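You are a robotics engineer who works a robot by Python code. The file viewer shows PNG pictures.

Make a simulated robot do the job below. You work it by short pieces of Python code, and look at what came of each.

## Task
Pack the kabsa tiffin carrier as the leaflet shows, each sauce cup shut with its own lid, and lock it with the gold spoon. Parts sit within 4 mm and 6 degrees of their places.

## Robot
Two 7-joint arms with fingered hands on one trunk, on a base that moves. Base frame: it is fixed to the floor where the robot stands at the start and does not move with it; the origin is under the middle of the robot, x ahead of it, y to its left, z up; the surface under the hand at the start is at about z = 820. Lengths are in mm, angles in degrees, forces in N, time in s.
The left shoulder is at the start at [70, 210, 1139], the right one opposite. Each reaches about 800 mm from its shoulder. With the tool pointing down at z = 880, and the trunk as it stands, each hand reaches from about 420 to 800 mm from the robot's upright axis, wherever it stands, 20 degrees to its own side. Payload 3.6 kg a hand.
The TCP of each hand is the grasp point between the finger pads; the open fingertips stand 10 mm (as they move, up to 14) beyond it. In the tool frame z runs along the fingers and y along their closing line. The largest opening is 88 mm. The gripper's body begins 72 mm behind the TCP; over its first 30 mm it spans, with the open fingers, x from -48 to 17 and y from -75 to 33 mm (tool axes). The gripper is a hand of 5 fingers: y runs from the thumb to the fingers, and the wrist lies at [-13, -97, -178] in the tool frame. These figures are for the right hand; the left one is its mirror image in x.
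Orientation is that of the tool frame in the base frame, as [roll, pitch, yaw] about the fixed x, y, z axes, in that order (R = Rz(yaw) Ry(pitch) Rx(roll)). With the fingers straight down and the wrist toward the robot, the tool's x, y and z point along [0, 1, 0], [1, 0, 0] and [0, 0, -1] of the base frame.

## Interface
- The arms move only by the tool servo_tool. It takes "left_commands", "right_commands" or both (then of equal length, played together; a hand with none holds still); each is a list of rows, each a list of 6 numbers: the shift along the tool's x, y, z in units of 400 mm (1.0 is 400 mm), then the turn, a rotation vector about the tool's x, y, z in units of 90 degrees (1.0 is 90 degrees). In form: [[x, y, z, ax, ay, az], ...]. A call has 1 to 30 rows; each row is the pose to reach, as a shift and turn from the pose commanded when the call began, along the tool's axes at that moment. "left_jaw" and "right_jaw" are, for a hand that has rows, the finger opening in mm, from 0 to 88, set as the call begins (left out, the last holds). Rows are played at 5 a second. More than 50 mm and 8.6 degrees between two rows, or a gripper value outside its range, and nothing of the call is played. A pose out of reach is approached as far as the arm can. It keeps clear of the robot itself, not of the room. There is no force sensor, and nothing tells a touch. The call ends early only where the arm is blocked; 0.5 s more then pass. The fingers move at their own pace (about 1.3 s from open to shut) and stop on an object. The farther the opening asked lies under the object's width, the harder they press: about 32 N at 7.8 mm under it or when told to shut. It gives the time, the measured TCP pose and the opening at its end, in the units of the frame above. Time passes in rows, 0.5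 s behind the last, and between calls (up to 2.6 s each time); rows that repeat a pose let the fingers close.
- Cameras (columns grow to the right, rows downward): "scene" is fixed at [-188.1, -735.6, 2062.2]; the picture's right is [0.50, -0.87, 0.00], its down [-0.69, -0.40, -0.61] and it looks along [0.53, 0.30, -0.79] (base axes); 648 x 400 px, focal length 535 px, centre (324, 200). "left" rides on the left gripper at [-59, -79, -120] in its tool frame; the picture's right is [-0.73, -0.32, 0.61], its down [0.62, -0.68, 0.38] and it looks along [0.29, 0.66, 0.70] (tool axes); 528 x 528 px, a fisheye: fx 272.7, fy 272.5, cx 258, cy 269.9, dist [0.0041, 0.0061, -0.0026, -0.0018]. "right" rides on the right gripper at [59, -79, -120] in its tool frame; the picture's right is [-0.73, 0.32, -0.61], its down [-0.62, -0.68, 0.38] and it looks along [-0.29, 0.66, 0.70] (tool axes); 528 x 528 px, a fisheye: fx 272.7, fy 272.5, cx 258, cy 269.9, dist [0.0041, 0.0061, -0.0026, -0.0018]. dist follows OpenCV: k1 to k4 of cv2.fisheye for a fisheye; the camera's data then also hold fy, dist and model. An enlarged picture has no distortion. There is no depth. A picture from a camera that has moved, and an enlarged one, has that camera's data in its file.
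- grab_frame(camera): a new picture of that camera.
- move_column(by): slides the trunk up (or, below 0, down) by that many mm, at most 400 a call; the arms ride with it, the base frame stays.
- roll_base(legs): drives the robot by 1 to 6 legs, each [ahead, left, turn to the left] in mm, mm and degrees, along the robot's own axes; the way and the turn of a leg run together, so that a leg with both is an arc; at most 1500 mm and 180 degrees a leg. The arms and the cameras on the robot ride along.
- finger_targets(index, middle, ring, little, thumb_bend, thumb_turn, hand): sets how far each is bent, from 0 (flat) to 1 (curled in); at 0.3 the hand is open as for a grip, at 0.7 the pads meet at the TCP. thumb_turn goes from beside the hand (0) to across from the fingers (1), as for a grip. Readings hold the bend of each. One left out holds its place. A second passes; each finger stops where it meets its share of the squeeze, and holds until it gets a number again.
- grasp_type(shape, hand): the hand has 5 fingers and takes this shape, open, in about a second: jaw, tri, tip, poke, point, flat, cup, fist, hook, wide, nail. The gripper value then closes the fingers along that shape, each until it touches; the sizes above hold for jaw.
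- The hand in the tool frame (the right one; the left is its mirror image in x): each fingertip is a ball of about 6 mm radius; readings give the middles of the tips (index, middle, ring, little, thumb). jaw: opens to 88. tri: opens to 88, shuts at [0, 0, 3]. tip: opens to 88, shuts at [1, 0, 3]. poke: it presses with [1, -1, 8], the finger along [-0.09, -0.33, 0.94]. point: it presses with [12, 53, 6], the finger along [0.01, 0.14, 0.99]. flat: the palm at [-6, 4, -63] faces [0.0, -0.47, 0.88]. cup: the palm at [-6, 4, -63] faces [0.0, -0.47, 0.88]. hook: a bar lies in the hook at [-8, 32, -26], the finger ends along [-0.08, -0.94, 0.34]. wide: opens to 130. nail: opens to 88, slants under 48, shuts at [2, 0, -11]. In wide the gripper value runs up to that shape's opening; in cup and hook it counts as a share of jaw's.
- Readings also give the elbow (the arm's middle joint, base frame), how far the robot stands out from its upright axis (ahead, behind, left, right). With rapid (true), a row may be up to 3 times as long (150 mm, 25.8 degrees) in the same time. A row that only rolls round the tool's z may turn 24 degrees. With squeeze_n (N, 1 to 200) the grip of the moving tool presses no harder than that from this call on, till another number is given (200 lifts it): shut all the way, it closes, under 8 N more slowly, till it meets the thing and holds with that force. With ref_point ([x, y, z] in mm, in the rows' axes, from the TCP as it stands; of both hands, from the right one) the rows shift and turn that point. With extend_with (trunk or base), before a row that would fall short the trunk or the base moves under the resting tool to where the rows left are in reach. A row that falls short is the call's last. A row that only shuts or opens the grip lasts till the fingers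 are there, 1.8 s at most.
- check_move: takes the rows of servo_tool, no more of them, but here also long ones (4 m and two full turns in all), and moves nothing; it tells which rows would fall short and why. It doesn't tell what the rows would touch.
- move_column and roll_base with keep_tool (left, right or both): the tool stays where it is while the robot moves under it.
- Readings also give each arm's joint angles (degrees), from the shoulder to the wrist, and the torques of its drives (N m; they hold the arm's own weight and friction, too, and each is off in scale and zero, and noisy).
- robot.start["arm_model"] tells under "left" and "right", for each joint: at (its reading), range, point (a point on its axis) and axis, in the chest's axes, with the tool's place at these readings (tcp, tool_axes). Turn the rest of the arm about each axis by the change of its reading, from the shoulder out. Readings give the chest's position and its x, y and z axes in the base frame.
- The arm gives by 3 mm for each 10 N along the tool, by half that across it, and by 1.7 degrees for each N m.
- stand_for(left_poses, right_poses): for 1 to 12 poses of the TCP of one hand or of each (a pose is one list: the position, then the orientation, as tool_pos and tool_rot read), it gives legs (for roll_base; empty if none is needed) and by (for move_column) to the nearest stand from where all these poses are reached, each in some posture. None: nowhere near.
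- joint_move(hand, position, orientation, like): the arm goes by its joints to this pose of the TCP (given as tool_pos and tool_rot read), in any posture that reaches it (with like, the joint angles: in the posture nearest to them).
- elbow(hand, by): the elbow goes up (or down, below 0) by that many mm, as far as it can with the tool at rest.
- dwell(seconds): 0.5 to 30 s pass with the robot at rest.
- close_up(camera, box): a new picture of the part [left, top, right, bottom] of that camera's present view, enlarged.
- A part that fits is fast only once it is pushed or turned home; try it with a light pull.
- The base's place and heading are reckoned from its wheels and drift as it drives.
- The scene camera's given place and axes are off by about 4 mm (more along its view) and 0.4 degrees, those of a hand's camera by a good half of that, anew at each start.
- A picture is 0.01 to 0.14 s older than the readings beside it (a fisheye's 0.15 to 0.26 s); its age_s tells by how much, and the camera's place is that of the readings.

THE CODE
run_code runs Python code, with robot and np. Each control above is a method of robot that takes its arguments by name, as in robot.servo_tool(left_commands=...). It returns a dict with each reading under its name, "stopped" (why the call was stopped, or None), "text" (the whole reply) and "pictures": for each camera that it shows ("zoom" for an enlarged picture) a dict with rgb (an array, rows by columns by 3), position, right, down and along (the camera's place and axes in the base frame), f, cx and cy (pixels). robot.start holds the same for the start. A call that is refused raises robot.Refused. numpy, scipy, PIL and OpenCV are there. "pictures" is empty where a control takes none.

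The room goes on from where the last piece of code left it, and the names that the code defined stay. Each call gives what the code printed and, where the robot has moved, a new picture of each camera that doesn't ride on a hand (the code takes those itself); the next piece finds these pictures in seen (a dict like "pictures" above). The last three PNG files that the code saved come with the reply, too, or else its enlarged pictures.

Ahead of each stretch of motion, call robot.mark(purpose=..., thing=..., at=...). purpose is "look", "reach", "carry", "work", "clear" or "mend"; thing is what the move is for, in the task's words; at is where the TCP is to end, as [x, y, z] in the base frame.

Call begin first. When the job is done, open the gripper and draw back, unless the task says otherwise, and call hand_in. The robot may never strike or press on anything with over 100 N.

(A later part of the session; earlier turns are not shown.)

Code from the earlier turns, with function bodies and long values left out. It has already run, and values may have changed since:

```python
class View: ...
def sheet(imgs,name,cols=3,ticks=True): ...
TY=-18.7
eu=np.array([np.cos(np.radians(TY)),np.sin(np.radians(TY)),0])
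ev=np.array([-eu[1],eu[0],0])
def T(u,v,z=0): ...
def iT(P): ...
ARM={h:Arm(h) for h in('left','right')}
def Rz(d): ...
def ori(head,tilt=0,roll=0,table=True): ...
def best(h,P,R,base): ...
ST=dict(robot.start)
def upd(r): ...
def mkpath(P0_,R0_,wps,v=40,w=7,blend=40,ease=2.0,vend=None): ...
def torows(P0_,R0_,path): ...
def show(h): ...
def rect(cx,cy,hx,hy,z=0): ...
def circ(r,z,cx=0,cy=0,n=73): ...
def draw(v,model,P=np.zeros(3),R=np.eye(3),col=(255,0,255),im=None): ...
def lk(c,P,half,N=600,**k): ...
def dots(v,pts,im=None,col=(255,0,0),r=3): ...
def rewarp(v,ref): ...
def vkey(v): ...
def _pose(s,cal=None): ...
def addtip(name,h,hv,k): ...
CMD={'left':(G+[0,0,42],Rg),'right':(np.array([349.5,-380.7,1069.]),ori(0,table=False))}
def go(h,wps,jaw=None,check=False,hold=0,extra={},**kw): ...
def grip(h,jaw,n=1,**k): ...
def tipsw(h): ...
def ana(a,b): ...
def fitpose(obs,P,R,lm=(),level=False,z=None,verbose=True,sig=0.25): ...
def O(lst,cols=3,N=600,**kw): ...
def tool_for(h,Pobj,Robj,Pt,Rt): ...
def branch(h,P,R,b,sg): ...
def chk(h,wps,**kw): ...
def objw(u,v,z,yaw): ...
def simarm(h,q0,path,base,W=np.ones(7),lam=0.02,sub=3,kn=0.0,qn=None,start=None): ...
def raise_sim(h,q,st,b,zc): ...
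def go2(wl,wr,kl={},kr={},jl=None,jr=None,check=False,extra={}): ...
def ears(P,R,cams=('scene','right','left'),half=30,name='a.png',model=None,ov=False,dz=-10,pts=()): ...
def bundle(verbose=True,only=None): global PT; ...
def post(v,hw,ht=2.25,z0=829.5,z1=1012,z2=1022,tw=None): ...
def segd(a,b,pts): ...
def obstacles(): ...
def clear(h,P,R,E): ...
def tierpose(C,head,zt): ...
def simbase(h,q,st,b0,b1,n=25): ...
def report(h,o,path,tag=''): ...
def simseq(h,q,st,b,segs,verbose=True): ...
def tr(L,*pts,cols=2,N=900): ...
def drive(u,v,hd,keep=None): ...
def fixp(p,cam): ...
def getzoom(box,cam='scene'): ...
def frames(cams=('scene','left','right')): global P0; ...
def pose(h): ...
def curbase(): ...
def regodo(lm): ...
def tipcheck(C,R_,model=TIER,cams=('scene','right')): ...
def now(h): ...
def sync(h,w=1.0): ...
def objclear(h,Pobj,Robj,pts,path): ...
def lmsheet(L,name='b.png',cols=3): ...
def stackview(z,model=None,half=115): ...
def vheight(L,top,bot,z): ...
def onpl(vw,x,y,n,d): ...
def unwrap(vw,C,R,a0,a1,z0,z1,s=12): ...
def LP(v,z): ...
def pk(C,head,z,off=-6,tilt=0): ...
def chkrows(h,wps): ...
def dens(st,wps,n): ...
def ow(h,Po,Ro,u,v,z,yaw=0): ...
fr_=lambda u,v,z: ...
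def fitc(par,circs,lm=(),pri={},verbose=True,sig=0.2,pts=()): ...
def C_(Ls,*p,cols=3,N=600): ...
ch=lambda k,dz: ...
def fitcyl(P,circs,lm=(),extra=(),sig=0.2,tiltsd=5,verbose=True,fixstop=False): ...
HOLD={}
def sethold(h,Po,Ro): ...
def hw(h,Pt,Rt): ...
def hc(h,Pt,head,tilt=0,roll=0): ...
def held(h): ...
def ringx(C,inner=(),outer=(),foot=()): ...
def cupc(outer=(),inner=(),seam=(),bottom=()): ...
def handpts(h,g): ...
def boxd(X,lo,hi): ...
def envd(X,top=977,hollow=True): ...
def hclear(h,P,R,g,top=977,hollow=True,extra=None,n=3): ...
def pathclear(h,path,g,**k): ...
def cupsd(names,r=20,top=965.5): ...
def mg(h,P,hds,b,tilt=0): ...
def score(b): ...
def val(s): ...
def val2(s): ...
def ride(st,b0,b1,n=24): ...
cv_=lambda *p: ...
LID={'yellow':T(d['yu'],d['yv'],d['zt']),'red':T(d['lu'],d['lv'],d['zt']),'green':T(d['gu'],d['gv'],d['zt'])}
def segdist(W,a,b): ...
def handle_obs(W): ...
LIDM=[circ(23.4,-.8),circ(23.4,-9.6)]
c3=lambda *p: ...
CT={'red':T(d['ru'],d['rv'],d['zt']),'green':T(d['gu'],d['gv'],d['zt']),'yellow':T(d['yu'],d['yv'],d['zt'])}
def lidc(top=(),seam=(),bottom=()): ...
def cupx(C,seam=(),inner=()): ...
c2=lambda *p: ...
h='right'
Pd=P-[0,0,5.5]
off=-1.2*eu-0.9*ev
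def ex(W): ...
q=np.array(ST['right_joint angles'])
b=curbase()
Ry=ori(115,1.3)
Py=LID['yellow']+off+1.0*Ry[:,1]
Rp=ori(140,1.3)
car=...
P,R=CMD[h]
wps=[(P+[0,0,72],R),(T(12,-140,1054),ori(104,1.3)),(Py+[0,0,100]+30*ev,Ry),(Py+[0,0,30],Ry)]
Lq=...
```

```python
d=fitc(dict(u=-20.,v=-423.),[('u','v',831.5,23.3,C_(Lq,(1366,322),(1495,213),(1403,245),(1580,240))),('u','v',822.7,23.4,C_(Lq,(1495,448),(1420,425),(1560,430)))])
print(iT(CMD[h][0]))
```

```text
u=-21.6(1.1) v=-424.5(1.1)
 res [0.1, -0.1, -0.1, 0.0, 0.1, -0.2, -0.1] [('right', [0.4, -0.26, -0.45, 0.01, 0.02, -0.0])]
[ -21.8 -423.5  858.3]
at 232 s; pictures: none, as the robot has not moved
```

```python
sync(h,0.7)
LY=T(-21.6,-424.5,832.3); Py=LY+1.0*Ry[:,1]; Py[2]=828.3
go(h,[(Py+[0,0,12],Ry),(Py,Ry)],jaw=58,v=7,blend=8,ease=1.5,hold=1)
frames(); Lq=[lk(c,LY,50) for c in ('scene','left','right')]
P,R=now(h); tp=np.array(ST['right_fingertips'])[[0,1,4]]@R.T+P; print(iT(tp), np.round((LY-P)@R,1))
sheet([dots(v,tp,draw(v,[circ(23.3,-.8)],LY)) for v in Lq],'a.png',3)
```

```text
now [ -20.4 -425.1  859.4] now-cmd [ 1.4 -1.6  1.1] [-0.05, -0.03, -0.0]
right T [ -22.3 -423.4  829.9] rot [179.1, 0.2, -173.7] gap 58.9 q [28.6, 72.8, -61.0, 94.3, 114.8, -51.6, -89.2] t 234.4 stopped None
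  meas-cmd [-0.2  0.2  1.6] [-0.28, -0.35, -0.06]
now [ -24.6 -422.1  829.2] now-cmd [-2.5  1.5  0.9] [-0.31, -0.16, 0.05]
[[ -45.4 -393.6  827. ]
 [ -32.5 -387.6  826.4]
 [  -9.7 -453.6  825.3]] [-1.7 -3.4 -3.1]
at 234 s; pictures: scene, a.png
```

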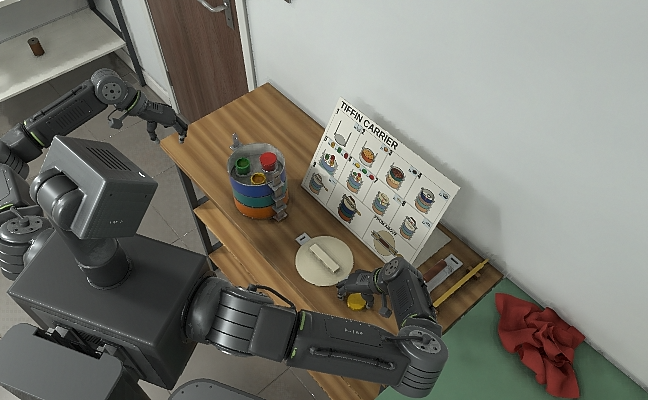

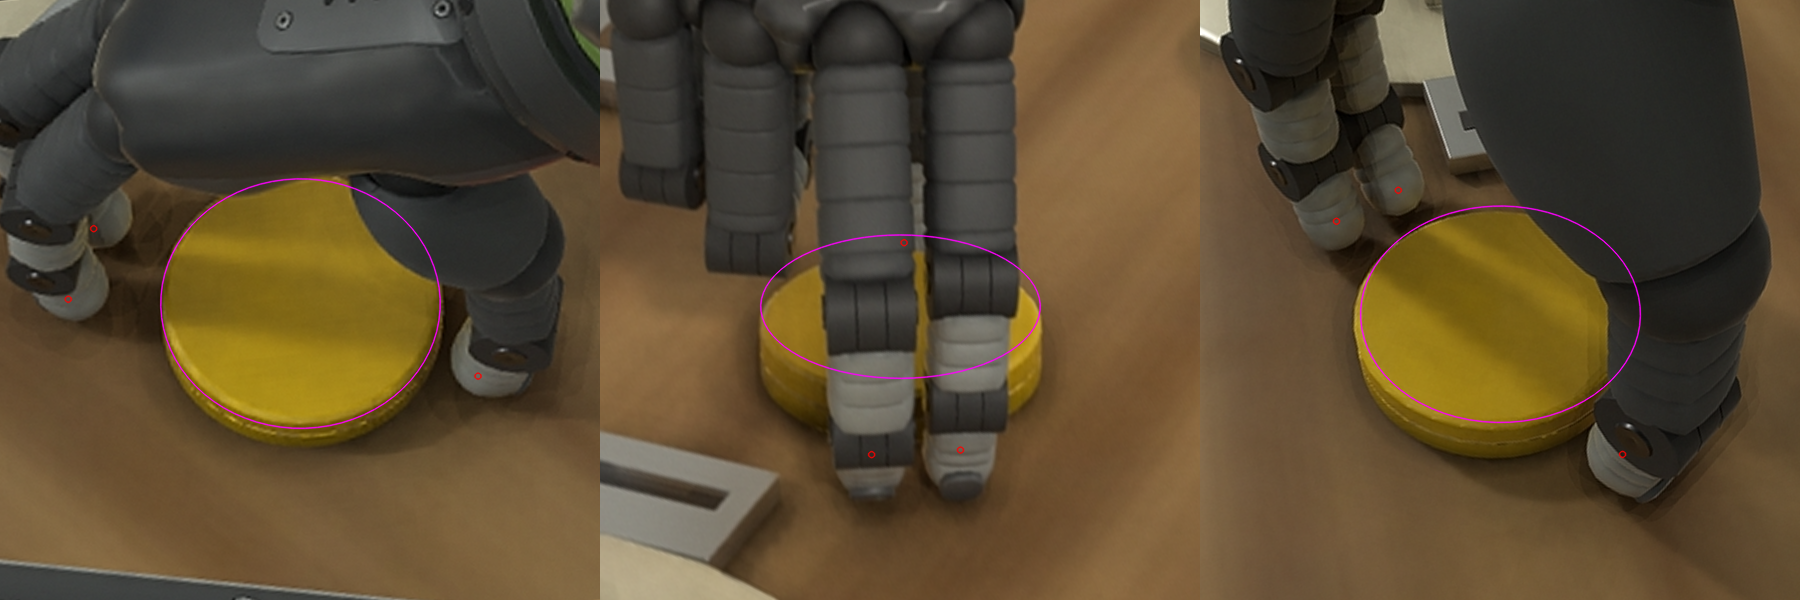

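```python
p_,r_=fitcyl(LY,lidc(top=C_(Lq,(1355,318),(1495,211),(1400,241)),bottom=C_(Lq,(1495,458),(1420,437),(1570,440))),tiltsd=0.1,fixstop=True)
print(np.round((p_-P)@R,1))
```

```text
top [ -22.4 -424.6  831.3] tilt about u,v [-0.  0.] sd [0.2, 0.42, 0.6, 0.1, 0.1] 
 res [0.2, -0.0, -0.1, 0.1, -0.3, 0.1] [('right', [0.0, 0.0, -0.0, 0.0, 0.0, -0.0])]
[-0.9 -3.2 -2.1]
at 234 s; pictures: none, as the robot has not moved
```

```python
grip(h,0,n=1,squeeze_n=14)
robot.mark(purpose='carry',thing='yellow lid',at=(CT['yellow']+[0,0,5]).tolist())
P,R=CMD[h]; go(h,[(P+[0,0,24],R)],v=8,ease=1.5,hold=1)
frames(); P,R=now(h); Lq=[lk(c,P,45) for c in ('scene','left','right')]; sheet(Lq,'a.png',3); print(ST['right_fingertips'])
```

```text
right T [ -22.  -423.7  829.8] rot [179.0, 0.2, -173.7] gap 40.9 q [28.6, 72.9, -61.0, 94.3, 114.9, -51.6, -89.3] t 235.7 stopped None
[[6.7, 20.4, 4.3], [-7.7, 20.9, 4.7], [-21.2, -6.9, -45.8], [-29.5, -7.0, -52.2], [-0.9, -34.4, 1.4]]
right T [ -21.7 -421.8  850.9] rot [178.7, 0.1, -173.5] gap 35.8 q [29.4, 75.3, -59.8, 97.5, 115.4, -52.8, -87.1] t 237.3 stopped None
  meas-cmd [ 0.3  1.7 -1.4] [0.04, -0.09, 0.14]
now [ -21.5 -422.7  851.4] now-cmd [ 0.5  0.9 -0.9] [-0.04, 0.11, -0.04]
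[[7.2, 20.9, 2.4], [-8.0, 20.2, 2.5], [-19.8, -5.1, -53.8], [-30.3, -6.4, -59.2], [-0.2, -32.2, 1.6]]
at 237 s; pictures: scene, a.png
```

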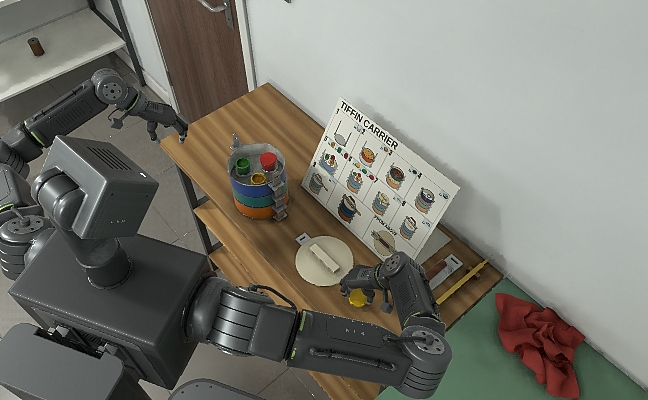

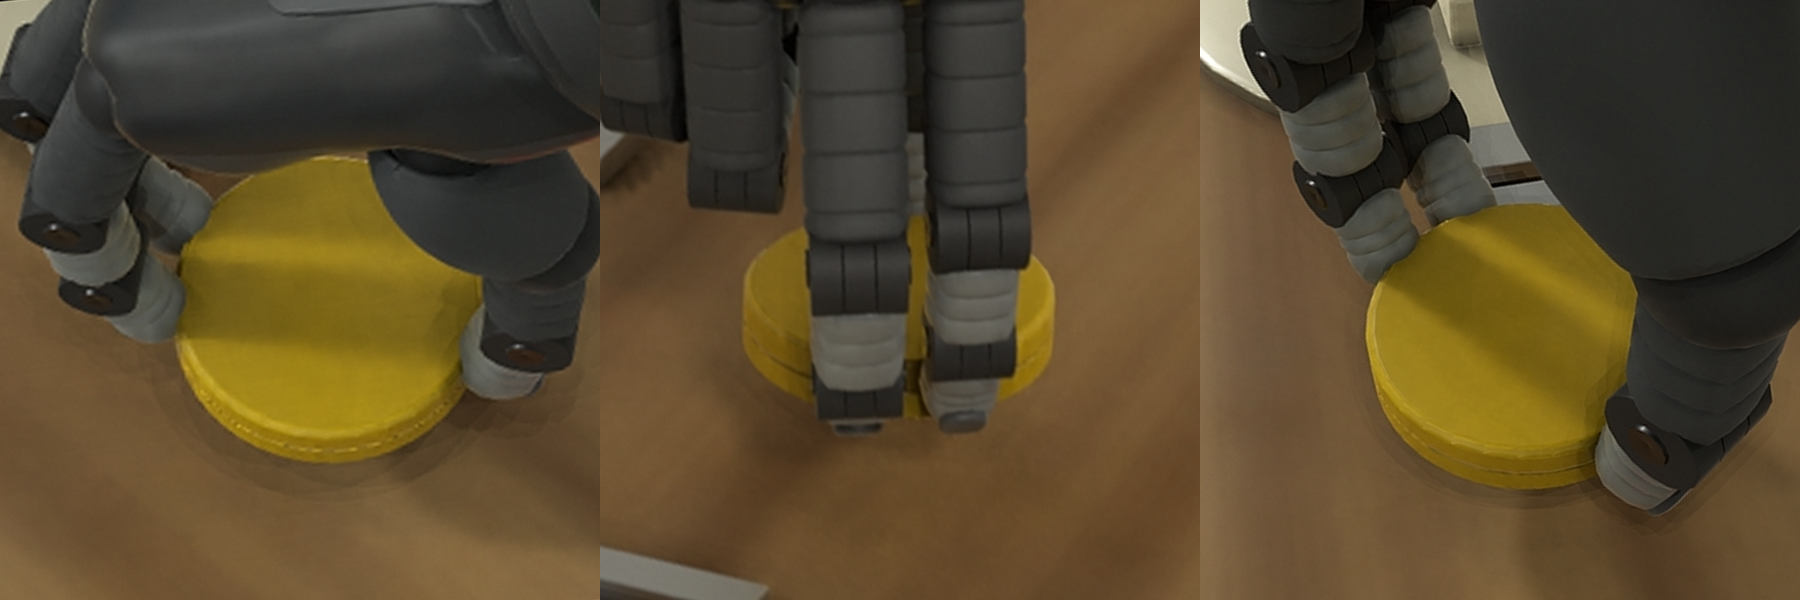

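```python
p_,r_=fitcyl(P-5*R[:,1],lidc(top=C_(Lq,(1367,325),(1520,204),(1430,229),(1560,206),(215,207),(260,172),(310,157),(178,290),(744,295),(1054,295),(780,240),(1035,258)),
 seam=C_(Lq,(1440,450),(1520,475),(1580,469),(320,446),(250,429),(410,425)),
 bottom=C_(Lq,(1530,489),(1440,467),(1400,429),(325,462),(240,437),(420,435),(780,384),(1030,378))))
print(np.round((p_-P)@R,1),np.round(r_[:,2]@R,3))
sheet([draw(v,LIDM,p_,r_) for v in Lq],'a.png',3)
```

```text
top [ -18. -426.  853.] tilt about u,v [ 1.6 -0.4] sd [0.45, 0.22, 0.97, 0.52, 0.46] 
 res [0.3, -0.1, 0.0, 0.1, -0.5, -0.1, 0.1, -0.3, 0.1, 0.2, -0.1, -0.2, -0.1, 0.2, 0.2, -0.3, 0.2, -0.6, -0.1, 0.1, -0.3, 0.1, 0.3, -0.2, -0.2, -0.1] [('left', [-0.55, 0.07, 0.21, -0.01, -0.07, -0.08]), ('right', [1.13, -0.32, 0.89, 0.01, 0.03, -0.01])]
[-1.8 -4.4 -1.6] [ 0. -0. -1.]
at 237 s; pictures: a.png
```

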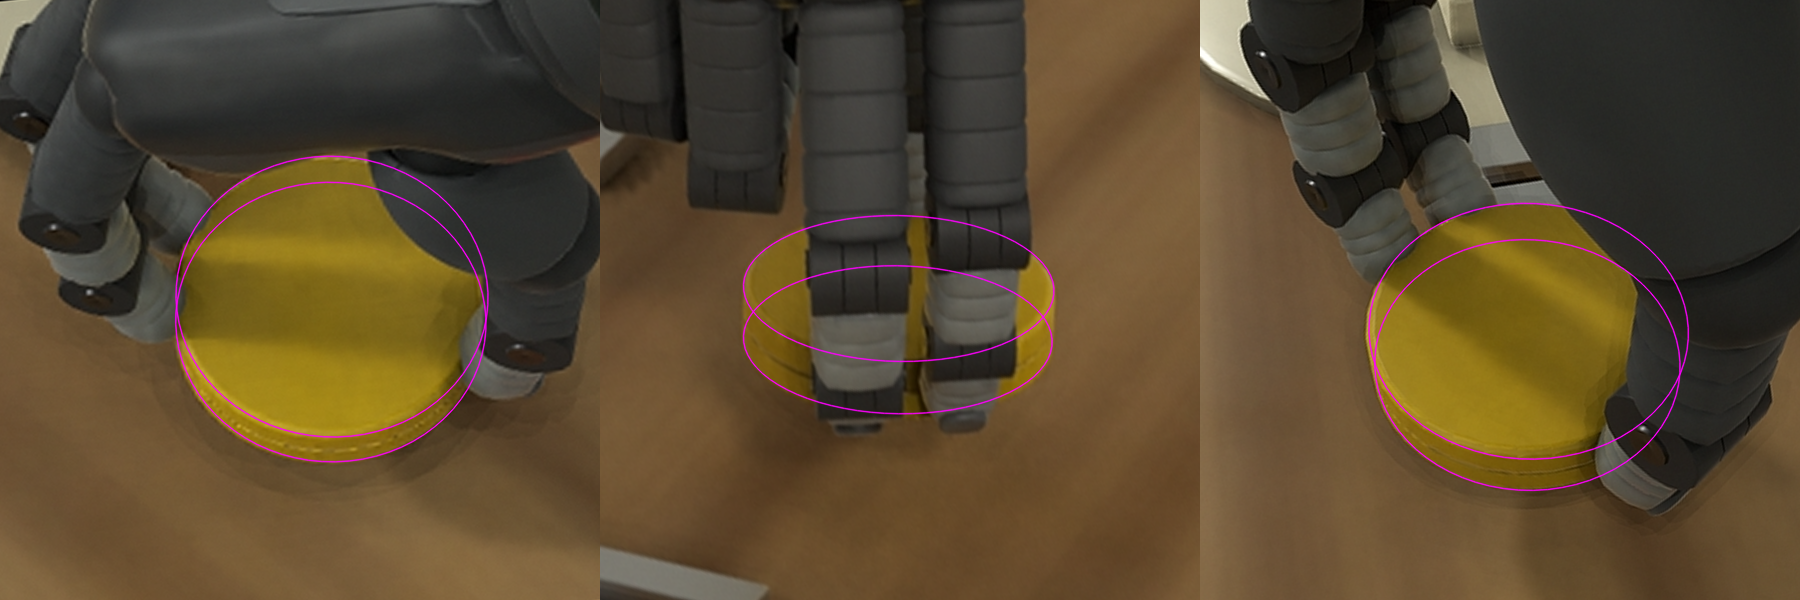

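```python
sync(h,0.6); P,R=CMD[h]
HOLD[h]=(np.array([-0.9,-4.6,-1.2]),R.T@r_)
Ph,Rh=hc(h,CT['yellow']+[0,0,17],140)
car=[(P+[0,0,50]-8*eu,R),(T(-72,-210,1003),ori(125,0)),(T(-68,-60,1012),ori(138,0)),(Ph+[0,0,28],Rh),(Ph,Rh)]
path=mkpath(P,R,car,v=15,blend=[40,60,35,18])
print(pathclear(h,path,44,extra=cupsd(['red','green'],r=23.4,top=970)))
lidp=np.array([iT(p+r@HOLD[h][0]) for p,r in path]); pts=np.concatenate([lidp+c for c in circ(23.4,-9.6,n=24)]); print({k:round(v.min(),1) for k,v in envd(pts).items()})
print(chk(h,car,v=30,blend=[40,60,35,18]))
```

```text
now [ -21.5 -422.7  851.4] now-cmd [ 0.5  0.9 -0.9] [-0.04, 0.11, -0.04]
[('wpost', (10.5, 'thumb', 31)), ('tier', (11.8, 'idx', 36)), ('ears', (18.4, 'thumb', 36)), ('green', (22.4, 'mid', 36))]
{'tier': np.float64(9.6), 'ears': np.float64(17.8), 'npost': np.float64(102.4), 'wpost': np.float64(27.5), 'leaf': np.float64(109.8), 'wall': np.float64(331.2)}
every row is in reach
at 237 s; pictures: scene
```

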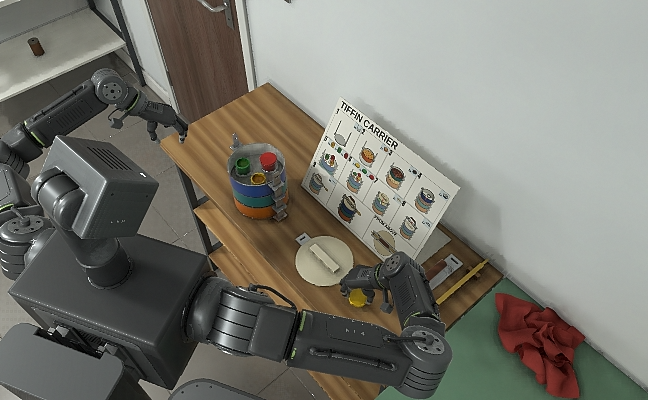

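```python
car[2]=(T(-70,-48,1012),ori(139,0))
go(h,car,v=26,w=6,blend=[40,60,35,18],ease=4,hold=1)
frames(); P,R=now(h); Lq=[lk(c,CT['yellow']+[0,0,3],42) for c in ('scene','left','right')]; sheet(Lq,'a.png',3); print(ST['right_fingertips'])
```

```text
right T [-25.8 -32.4 981.6] rot [179.8, -1.0, -148.5] gap 35.5 q [79.9, 10.4, -88.3, 50.6, 119.1, -73.6, -77.3] t 243.5 stopped None
  meas-cmd [ 1.2 -1.3  0.9] [0.18, 0.12, 0.14]
now [-25.6 -31.9 983.1] now-cmd [ 1.4 -0.8  2.4] [0.27, 0.15, 0.01]
[[6.9, 19.2, 2.9], [-5.9, 20.8, 4.0], [-21.0, -4.1, -54.8], [-31.0, -5.6, -59.4], [-0.5, -31.8, 2.0]]
at 244 s; pictures: scene, a.png
```

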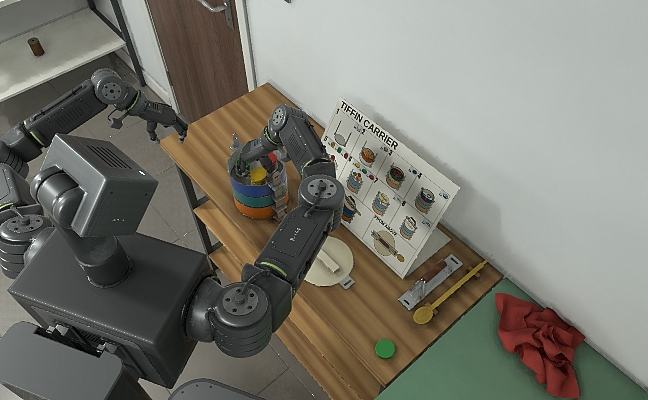

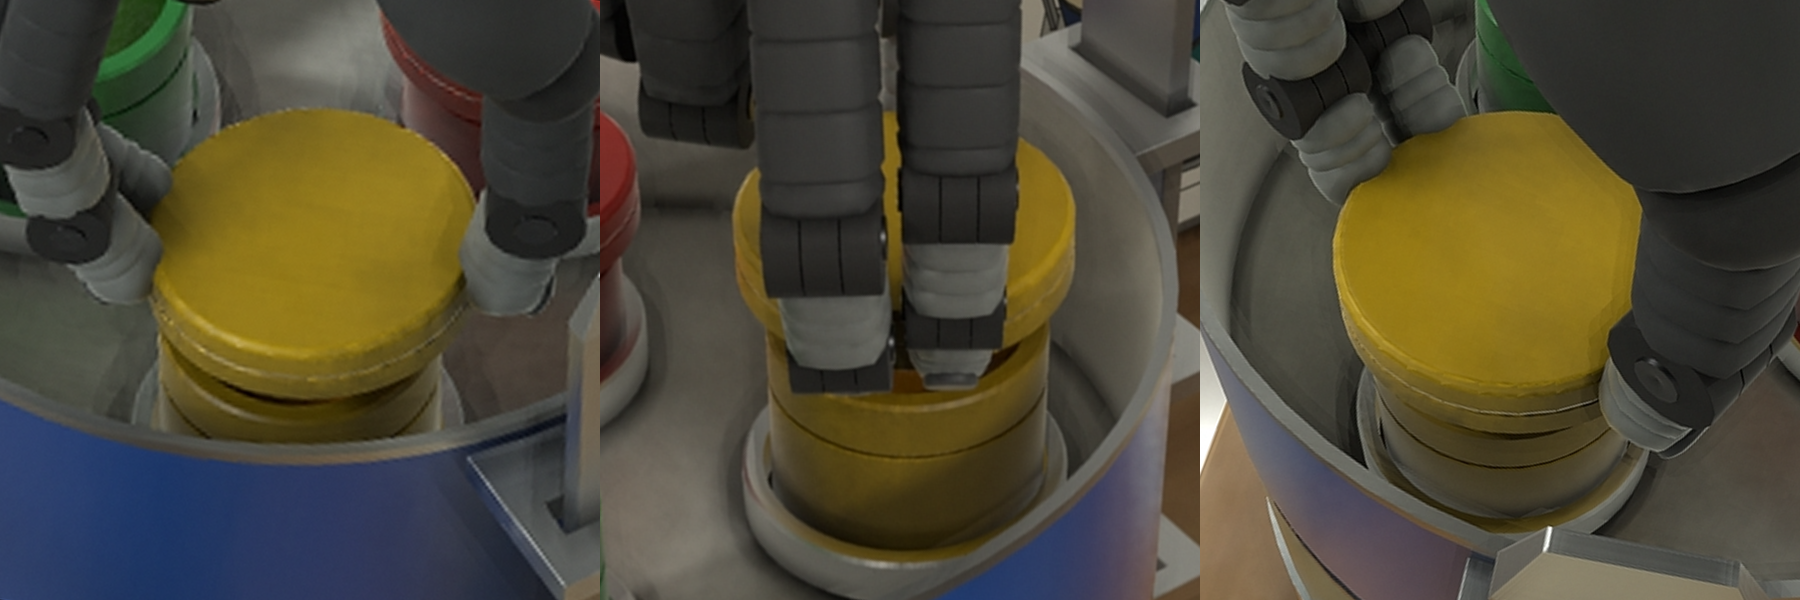

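```python
p_,r_=fitcyl(CT['yellow']+[0,0,18],lidc(top=C_(Lq,(320,109),(220,131),(420,137),(468,188),(734,215),(1074,205),(1045,157),(745,182),(1334,245),(1505,111),(1440,131),(1360,184),(1560,115)),
 seam=C_(Lq,(320,376),(220,352),(420,346),(1500,415),(1420,396),(1370,354),(1580,404)),
 bottom=C_(Lq,(310,399),(220,379),(400,378),(1050,316),(1020,341),(1500,434),(1420,412),(1570,427))),
 extra=cupx(CT['yellow'],seam=C_(Lq,(200,423),(410,418),(910,463),(820,446),(1000,442),(1510,466),(1440,450),(1580,453))))
print(Rz(-TY)@(p_-CT['yellow']),np.round((p_-P)@R,1))
sheet([draw(v,[circ(20,-8.8),circ(20,-.5)],CT['yellow'],col=(0,255,255),im=draw(v,LIDM,p_,r_)) for v in Lq],'a.png',3)
```

```text
top [-21.6 -34.3 983.9] tilt about u,v [-2.3 -0.1] sd [0.17, 0.13, 0.21, 0.35, 0.45] 
 res [-0.1, -0.2, -0.1, -0.2, -0.0, 0.1, -0.2, 0.1, 0.2, 0.4, -0.7, -0.2, 0.4, -0.0, -0.6, -0.0, 0.1, 0.5, 0.1, -0.3, 0.1, 0.0, -0.2, -0.1, 0.0, 0.0, 0.2, -0.2, -1.0, -0.6, -0.1, -0.1, 0.3, -0.3, -0.3, 0.3] [('left', [-0.54, -0.17, -0.07, 0.03, -0.05, -0.02]), ('right', [-0.18, -0.72, 0.62, 0.08, -0.06, 0.07])]
[ 1.3 -1.  19. ] [-0.7 -4.6 -0.8]
at 244 s; pictures: a.png
```

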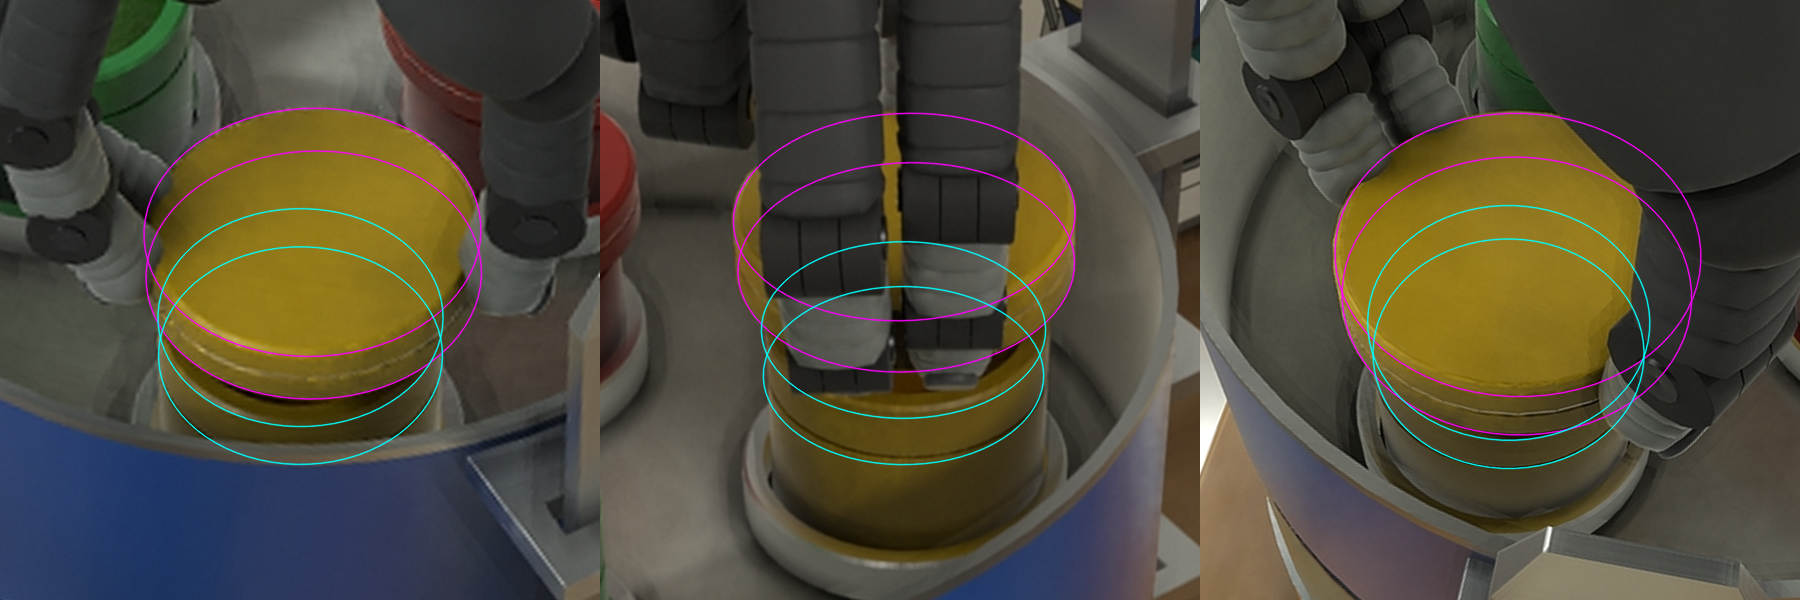

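```python
sethold(h,p_,r_)
Ph,Rh=hc(h,CT['yellow']+[0,0,11.3],140)
go(h,[(Ph,Rh)],v=3,w=1,ease=1,hold=1)
frames(); P,R=now(h); Lq=[lk(c,CT['yellow']+[0,0,0],38) for c in ('scene','left','right')]; sheet(Lq,'a.png',3); print(ST['right_fingertips'])
```

```text
in tool [-1.  -6.2 -3.2] axis [-0.  0. -1.]
right T [-29.2 -30.3 973.7] rot [178.7, 0.6, -148.4] gap 35.5 q [78.6, 11.4, -87.7, 52.2, 118.7, -71.4, -78.4] t 244.8 stopped None
  meas-cmd [-0.9 -0.3  0.5] [-0.14, -0.13, 0.25]
now [-29.1 -31.5 973.8] now-cmd [-0.8 -1.5  0.6] [-0.17, 0.04, 0.04]
[[6.9, 19.2, 2.9], [-6.0, 19.7, 3.7], [-21.0, -4.1, -54.8], [-31.0, -5.6, -59.4], [1.3, -32.1, 1.7]]
at 245 s; pictures: scene, a.png
```

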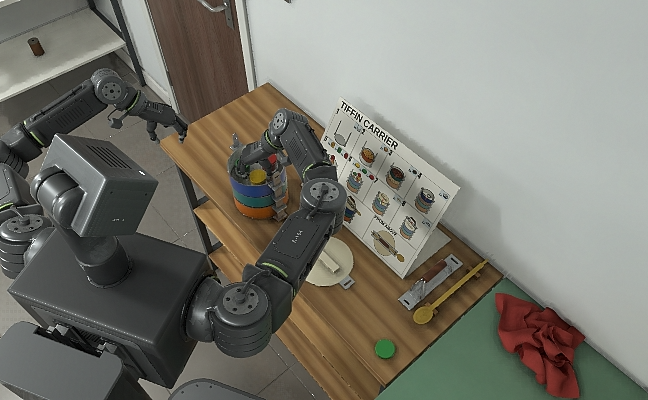

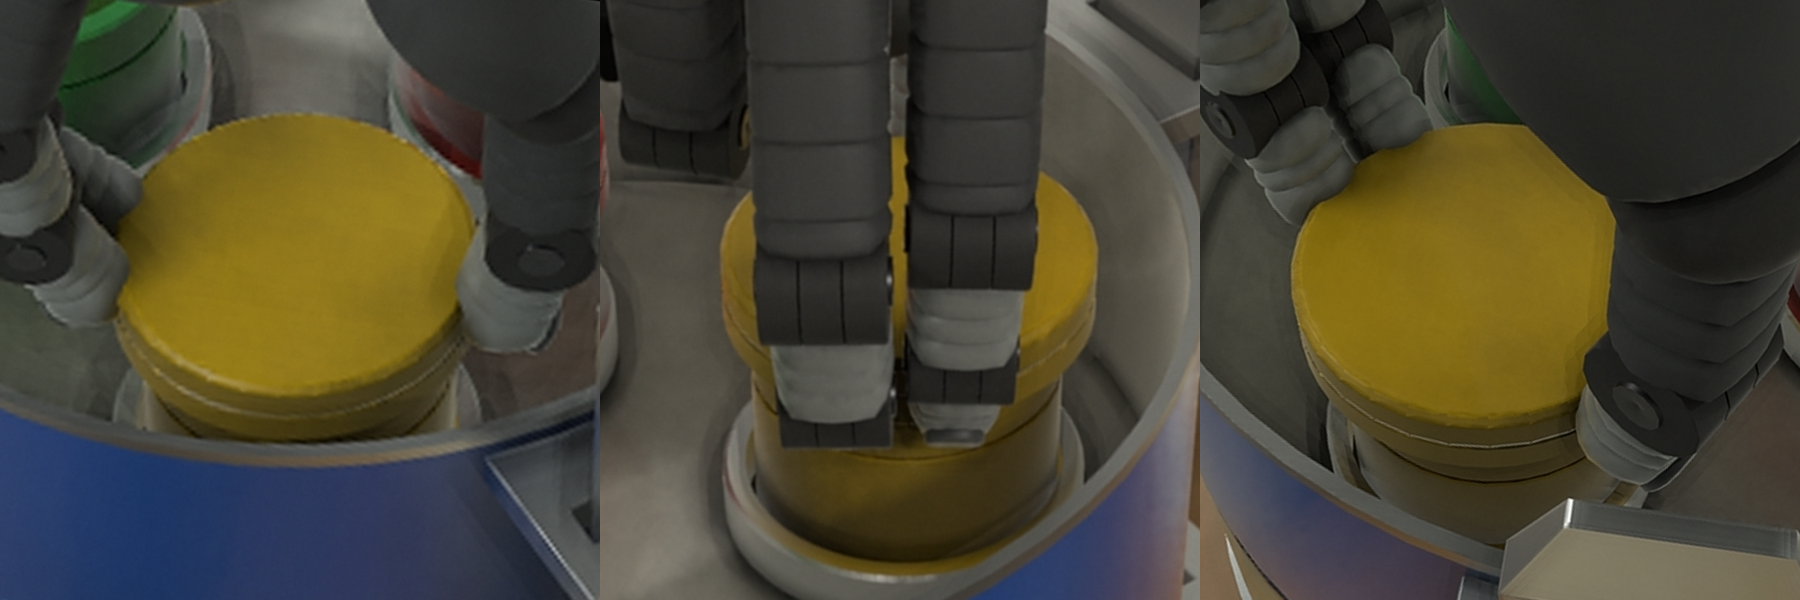

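```python
def br(v,g=1.7): 
    im=(v.img if isinstance(v,View) else v).astype(float); return np.clip(255*(im/255*g)**0.9,0,255).astype('uint8')
Lq=[lk(c,CT['yellow']+[0,0,-1],31,N=660) for c in ('scene','left','right')]; sheet([br(v) for v in Lq],'a.png',3)
```

```text
at 245 s; pictures: a.png
```

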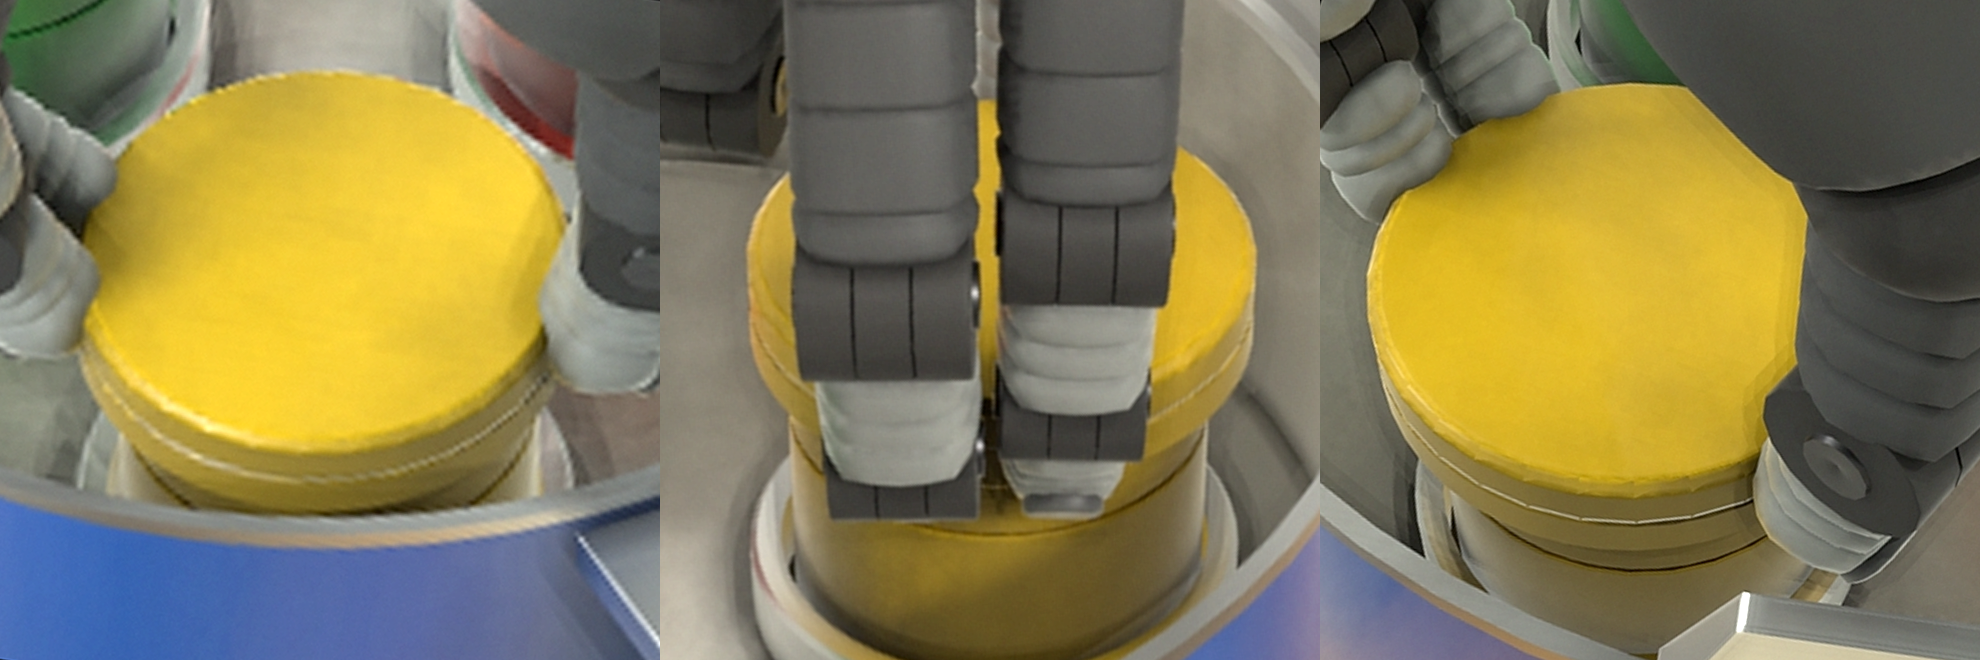

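```python
K=lambda *p: C_(Lq,*p,N=660)
p_,r_=fitcyl(CT['yellow']+[0,0,11],lidc(top=K((320,70),(200,96),(450,97),(545,185),(130,145),(748,265),(1255,255),(1222,180),(775,185),(1367,290),(1640,84),(1560,94),(1400,196)),
 seam=K((320,481),(200,458),(440,456),(120,398),(520,395),(1200,386),(1240,335),(1620,520),(1500,496),(1720,511),(1420,428)),
 bottom=K((220,495),(430,490),(130,435),(1190,434),(1230,395),(780,402),(1620,549),(1500,526),(1720,538),(1420,460))),
 extra=cupx(CT['yellow'],seam=K((170,495),(490,491),(520,457),(990,535),(1150,492),(1190,458),(815,477),(1630,570),(1520,546),(1730,555))))
print(Rz(-TY)@(p_-CT['yellow']),np.round((p_-P)@R,1))
sheet([draw(v,[circ(20,-8.8),circ(20,-.5)],CT['yellow'],col=(0,255,255),im=draw(v,LIDM,p_,r_,im=br(v))) for v in Lq],'a.png',3)
```

```text
top [-23.7 -33.2 975.6] tilt about u,v [-0.5 -0.3] sd [0.13, 0.11, 0.17, 0.33, 0.43] 
 res [0.1, -0.0, 0.0, -0.5, -0.3, -0.0, 0.1, -0.1, -0.0, 0.1, 0.1, -0.0, -0.1, 0.2, 0.2, 0.0, -0.3, -0.6, -0.0, -0.2, -0.1, 0.2, 0.2, -0.5, 0.0, -0.2, -0.5, 0.2, 0.2, -0.1, -0.1, 0.4, 0.1, 0.0, 0.3, -0.0, 0.0, -0.2, -0.2, 0.1, 0.3, -0.3, 0.3, -0.2] [('left', [-0.41, 0.06, 0.12, 0.0, -0.03, -0.02]), ('right', [1.44, 0.33, 0.36, -0.02, 0.03, -0.01])]
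[-0.8  0.1 10.6] [-2.1 -5.2 -1.9]
at 245 s; pictures: a.png
```

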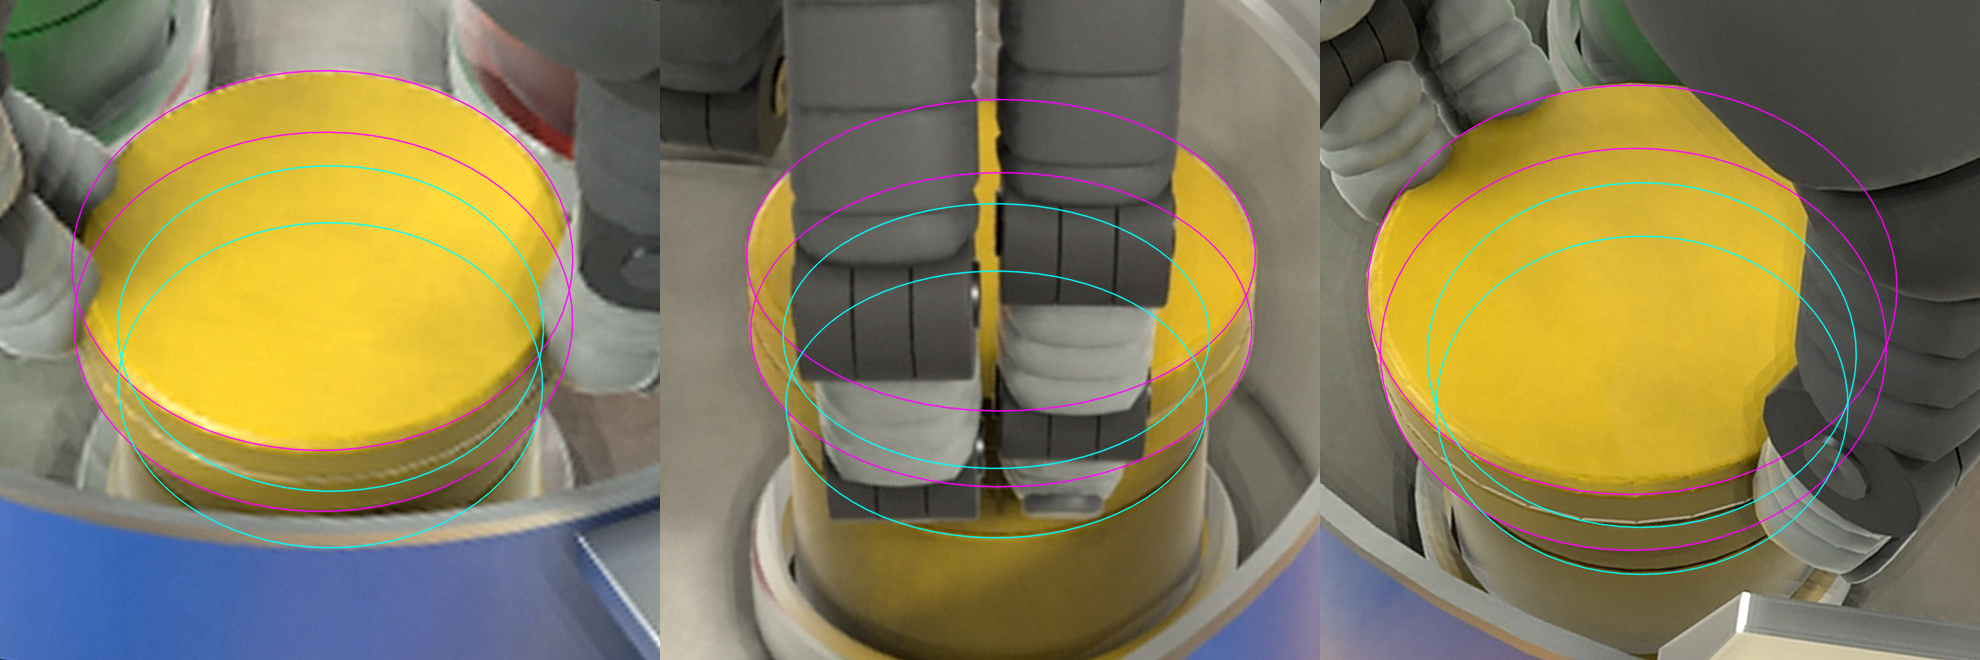

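```python
robot.mark(purpose='work',thing='yellow lid',at=(CMD[h][0]-[0,0,10]).tolist())
P,R=CMD[h]
go(h,[(P+0.4*eu,R)],jaw=0,v=1,ease=1,hold=1,extra=dict(squeeze_n=28))
frames(); P,R=now(h); print(ST['right_fingertips'])
Lq=[lk(c,CT['yellow']+[0,0,-1],31,N=660) for c in ('scene','left','right')]; sheet([br(v) for v in Lq],'a.png',3)
```

```text
right T [-28.8 -32.1 973.2] rot [178.7, 0.6, -148.4] gap 28.5 q [78.5, 11.8, -87.7, 52.8, 118.6, -71.2, -78.2] t 245.6 stopped None
  meas-cmd [-0.9 -2.1 -0. ] [-0.14, -0.13, 0.25]
now [-29.5 -30.8 973.2] now-cmd [-1.5 -0.8 -0. ] [-0.09, -0.04, 0.07]
[[9.1, 18.9, 3.3], [-7.6, 19.9, 4.4], [-21.0, -4.1, -54.8], [-31.0, -5.6, -59.4], [0.1, -31.2, 2.4]]
at 246 s; pictures: scene, a.png
```

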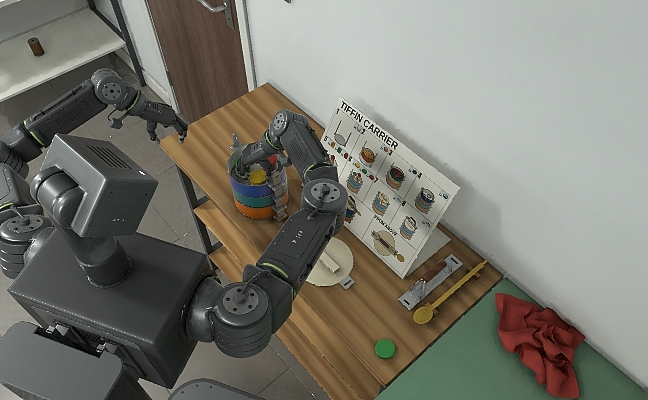

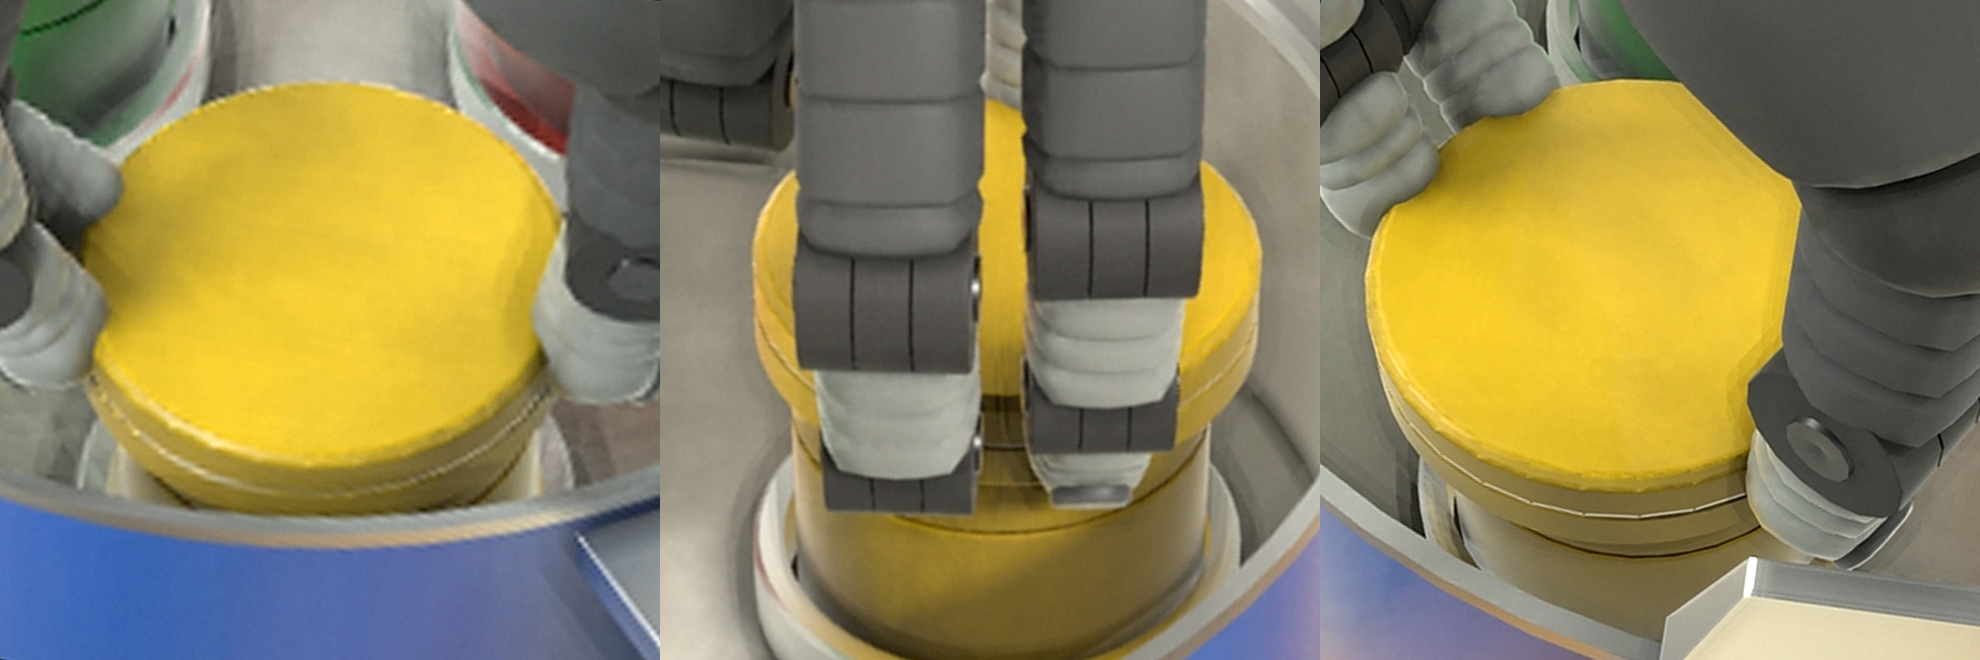

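```python
p_,r_=fitcyl(CT['yellow']+[0,0,10],lidc(top=K((330,82),(200,108),(450,107),(545,195),(135,152),(753,265),(1261,255),(1228,183),(780,185),(1366,285),(1640,79),(1560,90),(1395,203)),
 seam=K((320,495),(200,470),(440,471),(120,408),(520,412),(1200,392),(1245,338),(1010,448),(1620,516),(1500,493),(1720,506),(1420,426)),
 bottom=K((200,501),(450,497),(130,447),(1195,434),(1235,395),(785,402),(1010,487),(1620,545),(1500,522),(1720,533),(1420,458))),
 extra=cupx(CT['yellow'],seam=K((170,495),(490,491),(520,457),(1000,533),(1150,492),(1192,456),(815,473),(1640,556),(1580,551),(1730,538))))
print(Rz(-TY)@(p_-CT['yellow']),np.round((p_-P)@R,1))
sheet([draw(v,[circ(20,-8.8),circ(20,-.5)],CT['yellow'],col=(0,255,255),im=draw(v,LIDM,p_,r_,im=br(v))) for v in Lq],'a.png',3)
```

```text
top [-23.9 -34.  974.6] tilt about u,v [ 0.1 -0.3] sd [0.13, 0.11, 0.17, 0.31, 0.39] 
 res [-0.0, -0.0, 0.0, -0.6, -0.2, 0.1, 0.1, -0.0, 0.1, 0.2, 0.2, -0.1, -0.3, 0.2, 0.2, 0.0, -0.2, -0.5, -0.1, -0.3, 0.0, -0.2, 0.2, 0.1, -0.4, 0.2, -0.1, -0.4, -0.0, -0.0, -0.1, -0.0, -0.1, 0.4, 0.1, 0.2, 0.3, -0.0, 0.0, -0.1, 0.1, 0.5, 0.2, -0.1, 0.1, -0.3] [('left', [-0.01, -0.05, 0.73, -0.01, -0.04, 0.01]), ('right', [0.18, 0.57, -0.14, -0.03, -0.01, 0.01])]
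[-1.  -0.7  9.7] [-1.2 -6.3 -1.6]
at 246 s; pictures: a.png
```

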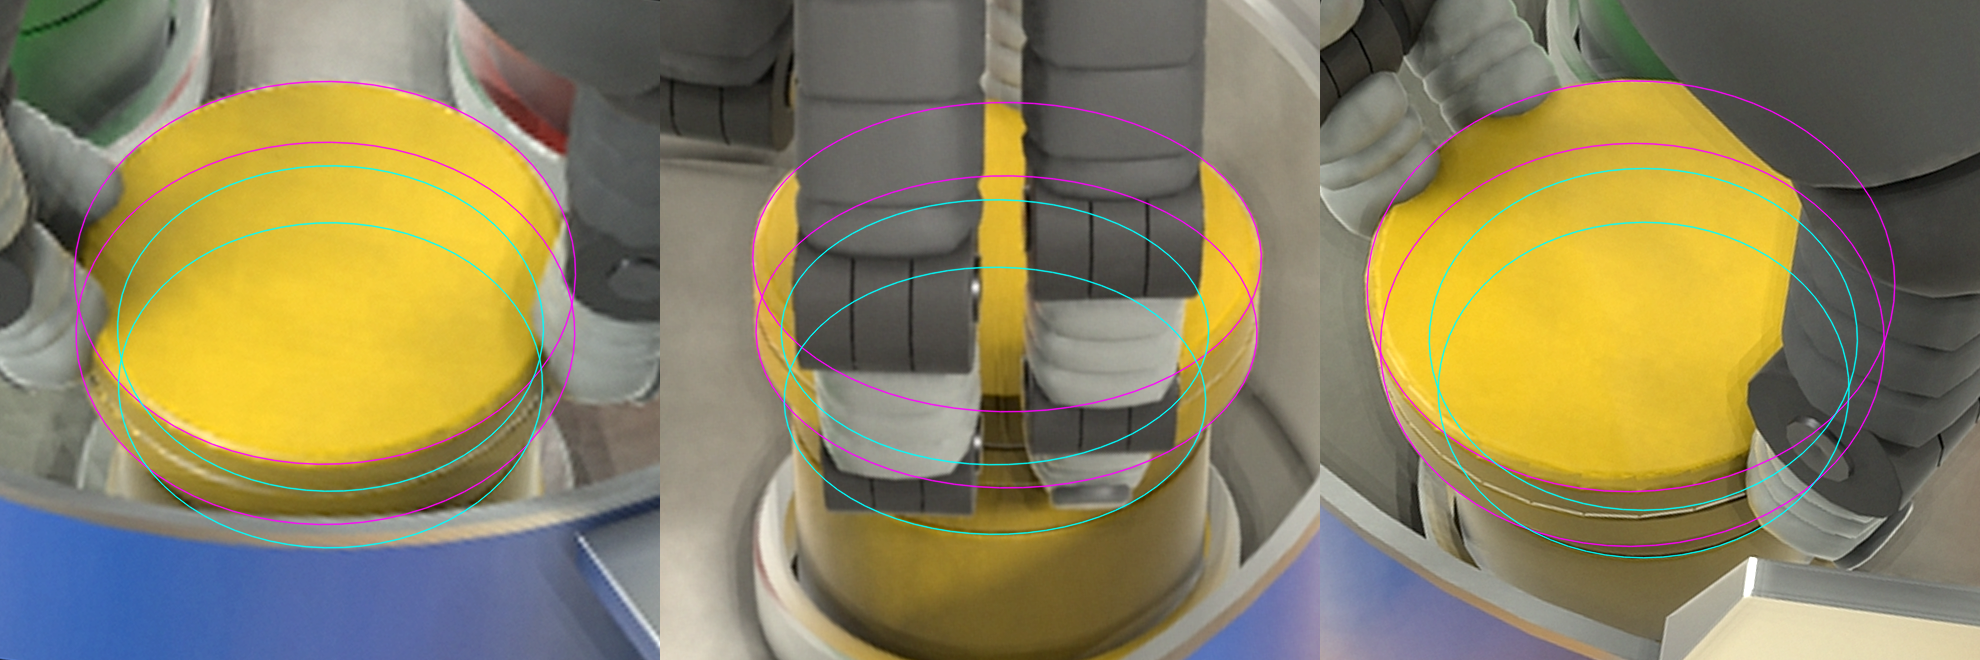

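```python
P,R=CMD[h]; P1=P+0.4*eu+0.6*ev
go(h,[(P1,R),(P1-[0,0,8.5],R)],v=1.6,blend=0.2,ease=1,hold=1)
frames(); P,R=now(h); print(ST['right_fingertips'],ST['right_torques'] if 'right_torques' in ST else [k for k in ST if 'tor' in k])
Lq=[lk(c,CT['yellow']+[0,0,-1],31,N=660) for c in ('scene','left','right')]; sheet([br(v) for v in Lq],'a.png',3)
```

```text
right T [-28.5 -29.7 967.2] rot [178.5, 0.5, -148.6] gap 28.1 q [77.8, 10.8, -87.5, 50.9, 118.4, -71.4, -79.3] t 247.3 stopped None
  meas-cmd [-1.  -0.4  2.5] [-0.09, 0.09, 0.05]
now [-28.1 -30.1 968. ] now-cmd [-0.6 -0.7  3.3] [-0.03, 0.07, 0.08]
[[9.2, 17.5, 3.2], [-7.6, 19.9, 4.4], [-21.0, -4.1, -54.8], [-31.0, -5.6, -59.4], [0.1, -31.2, 2.4]] ['left_joint torques', 'right_joint torques']
at 247 s; pictures: scene, a.png
```

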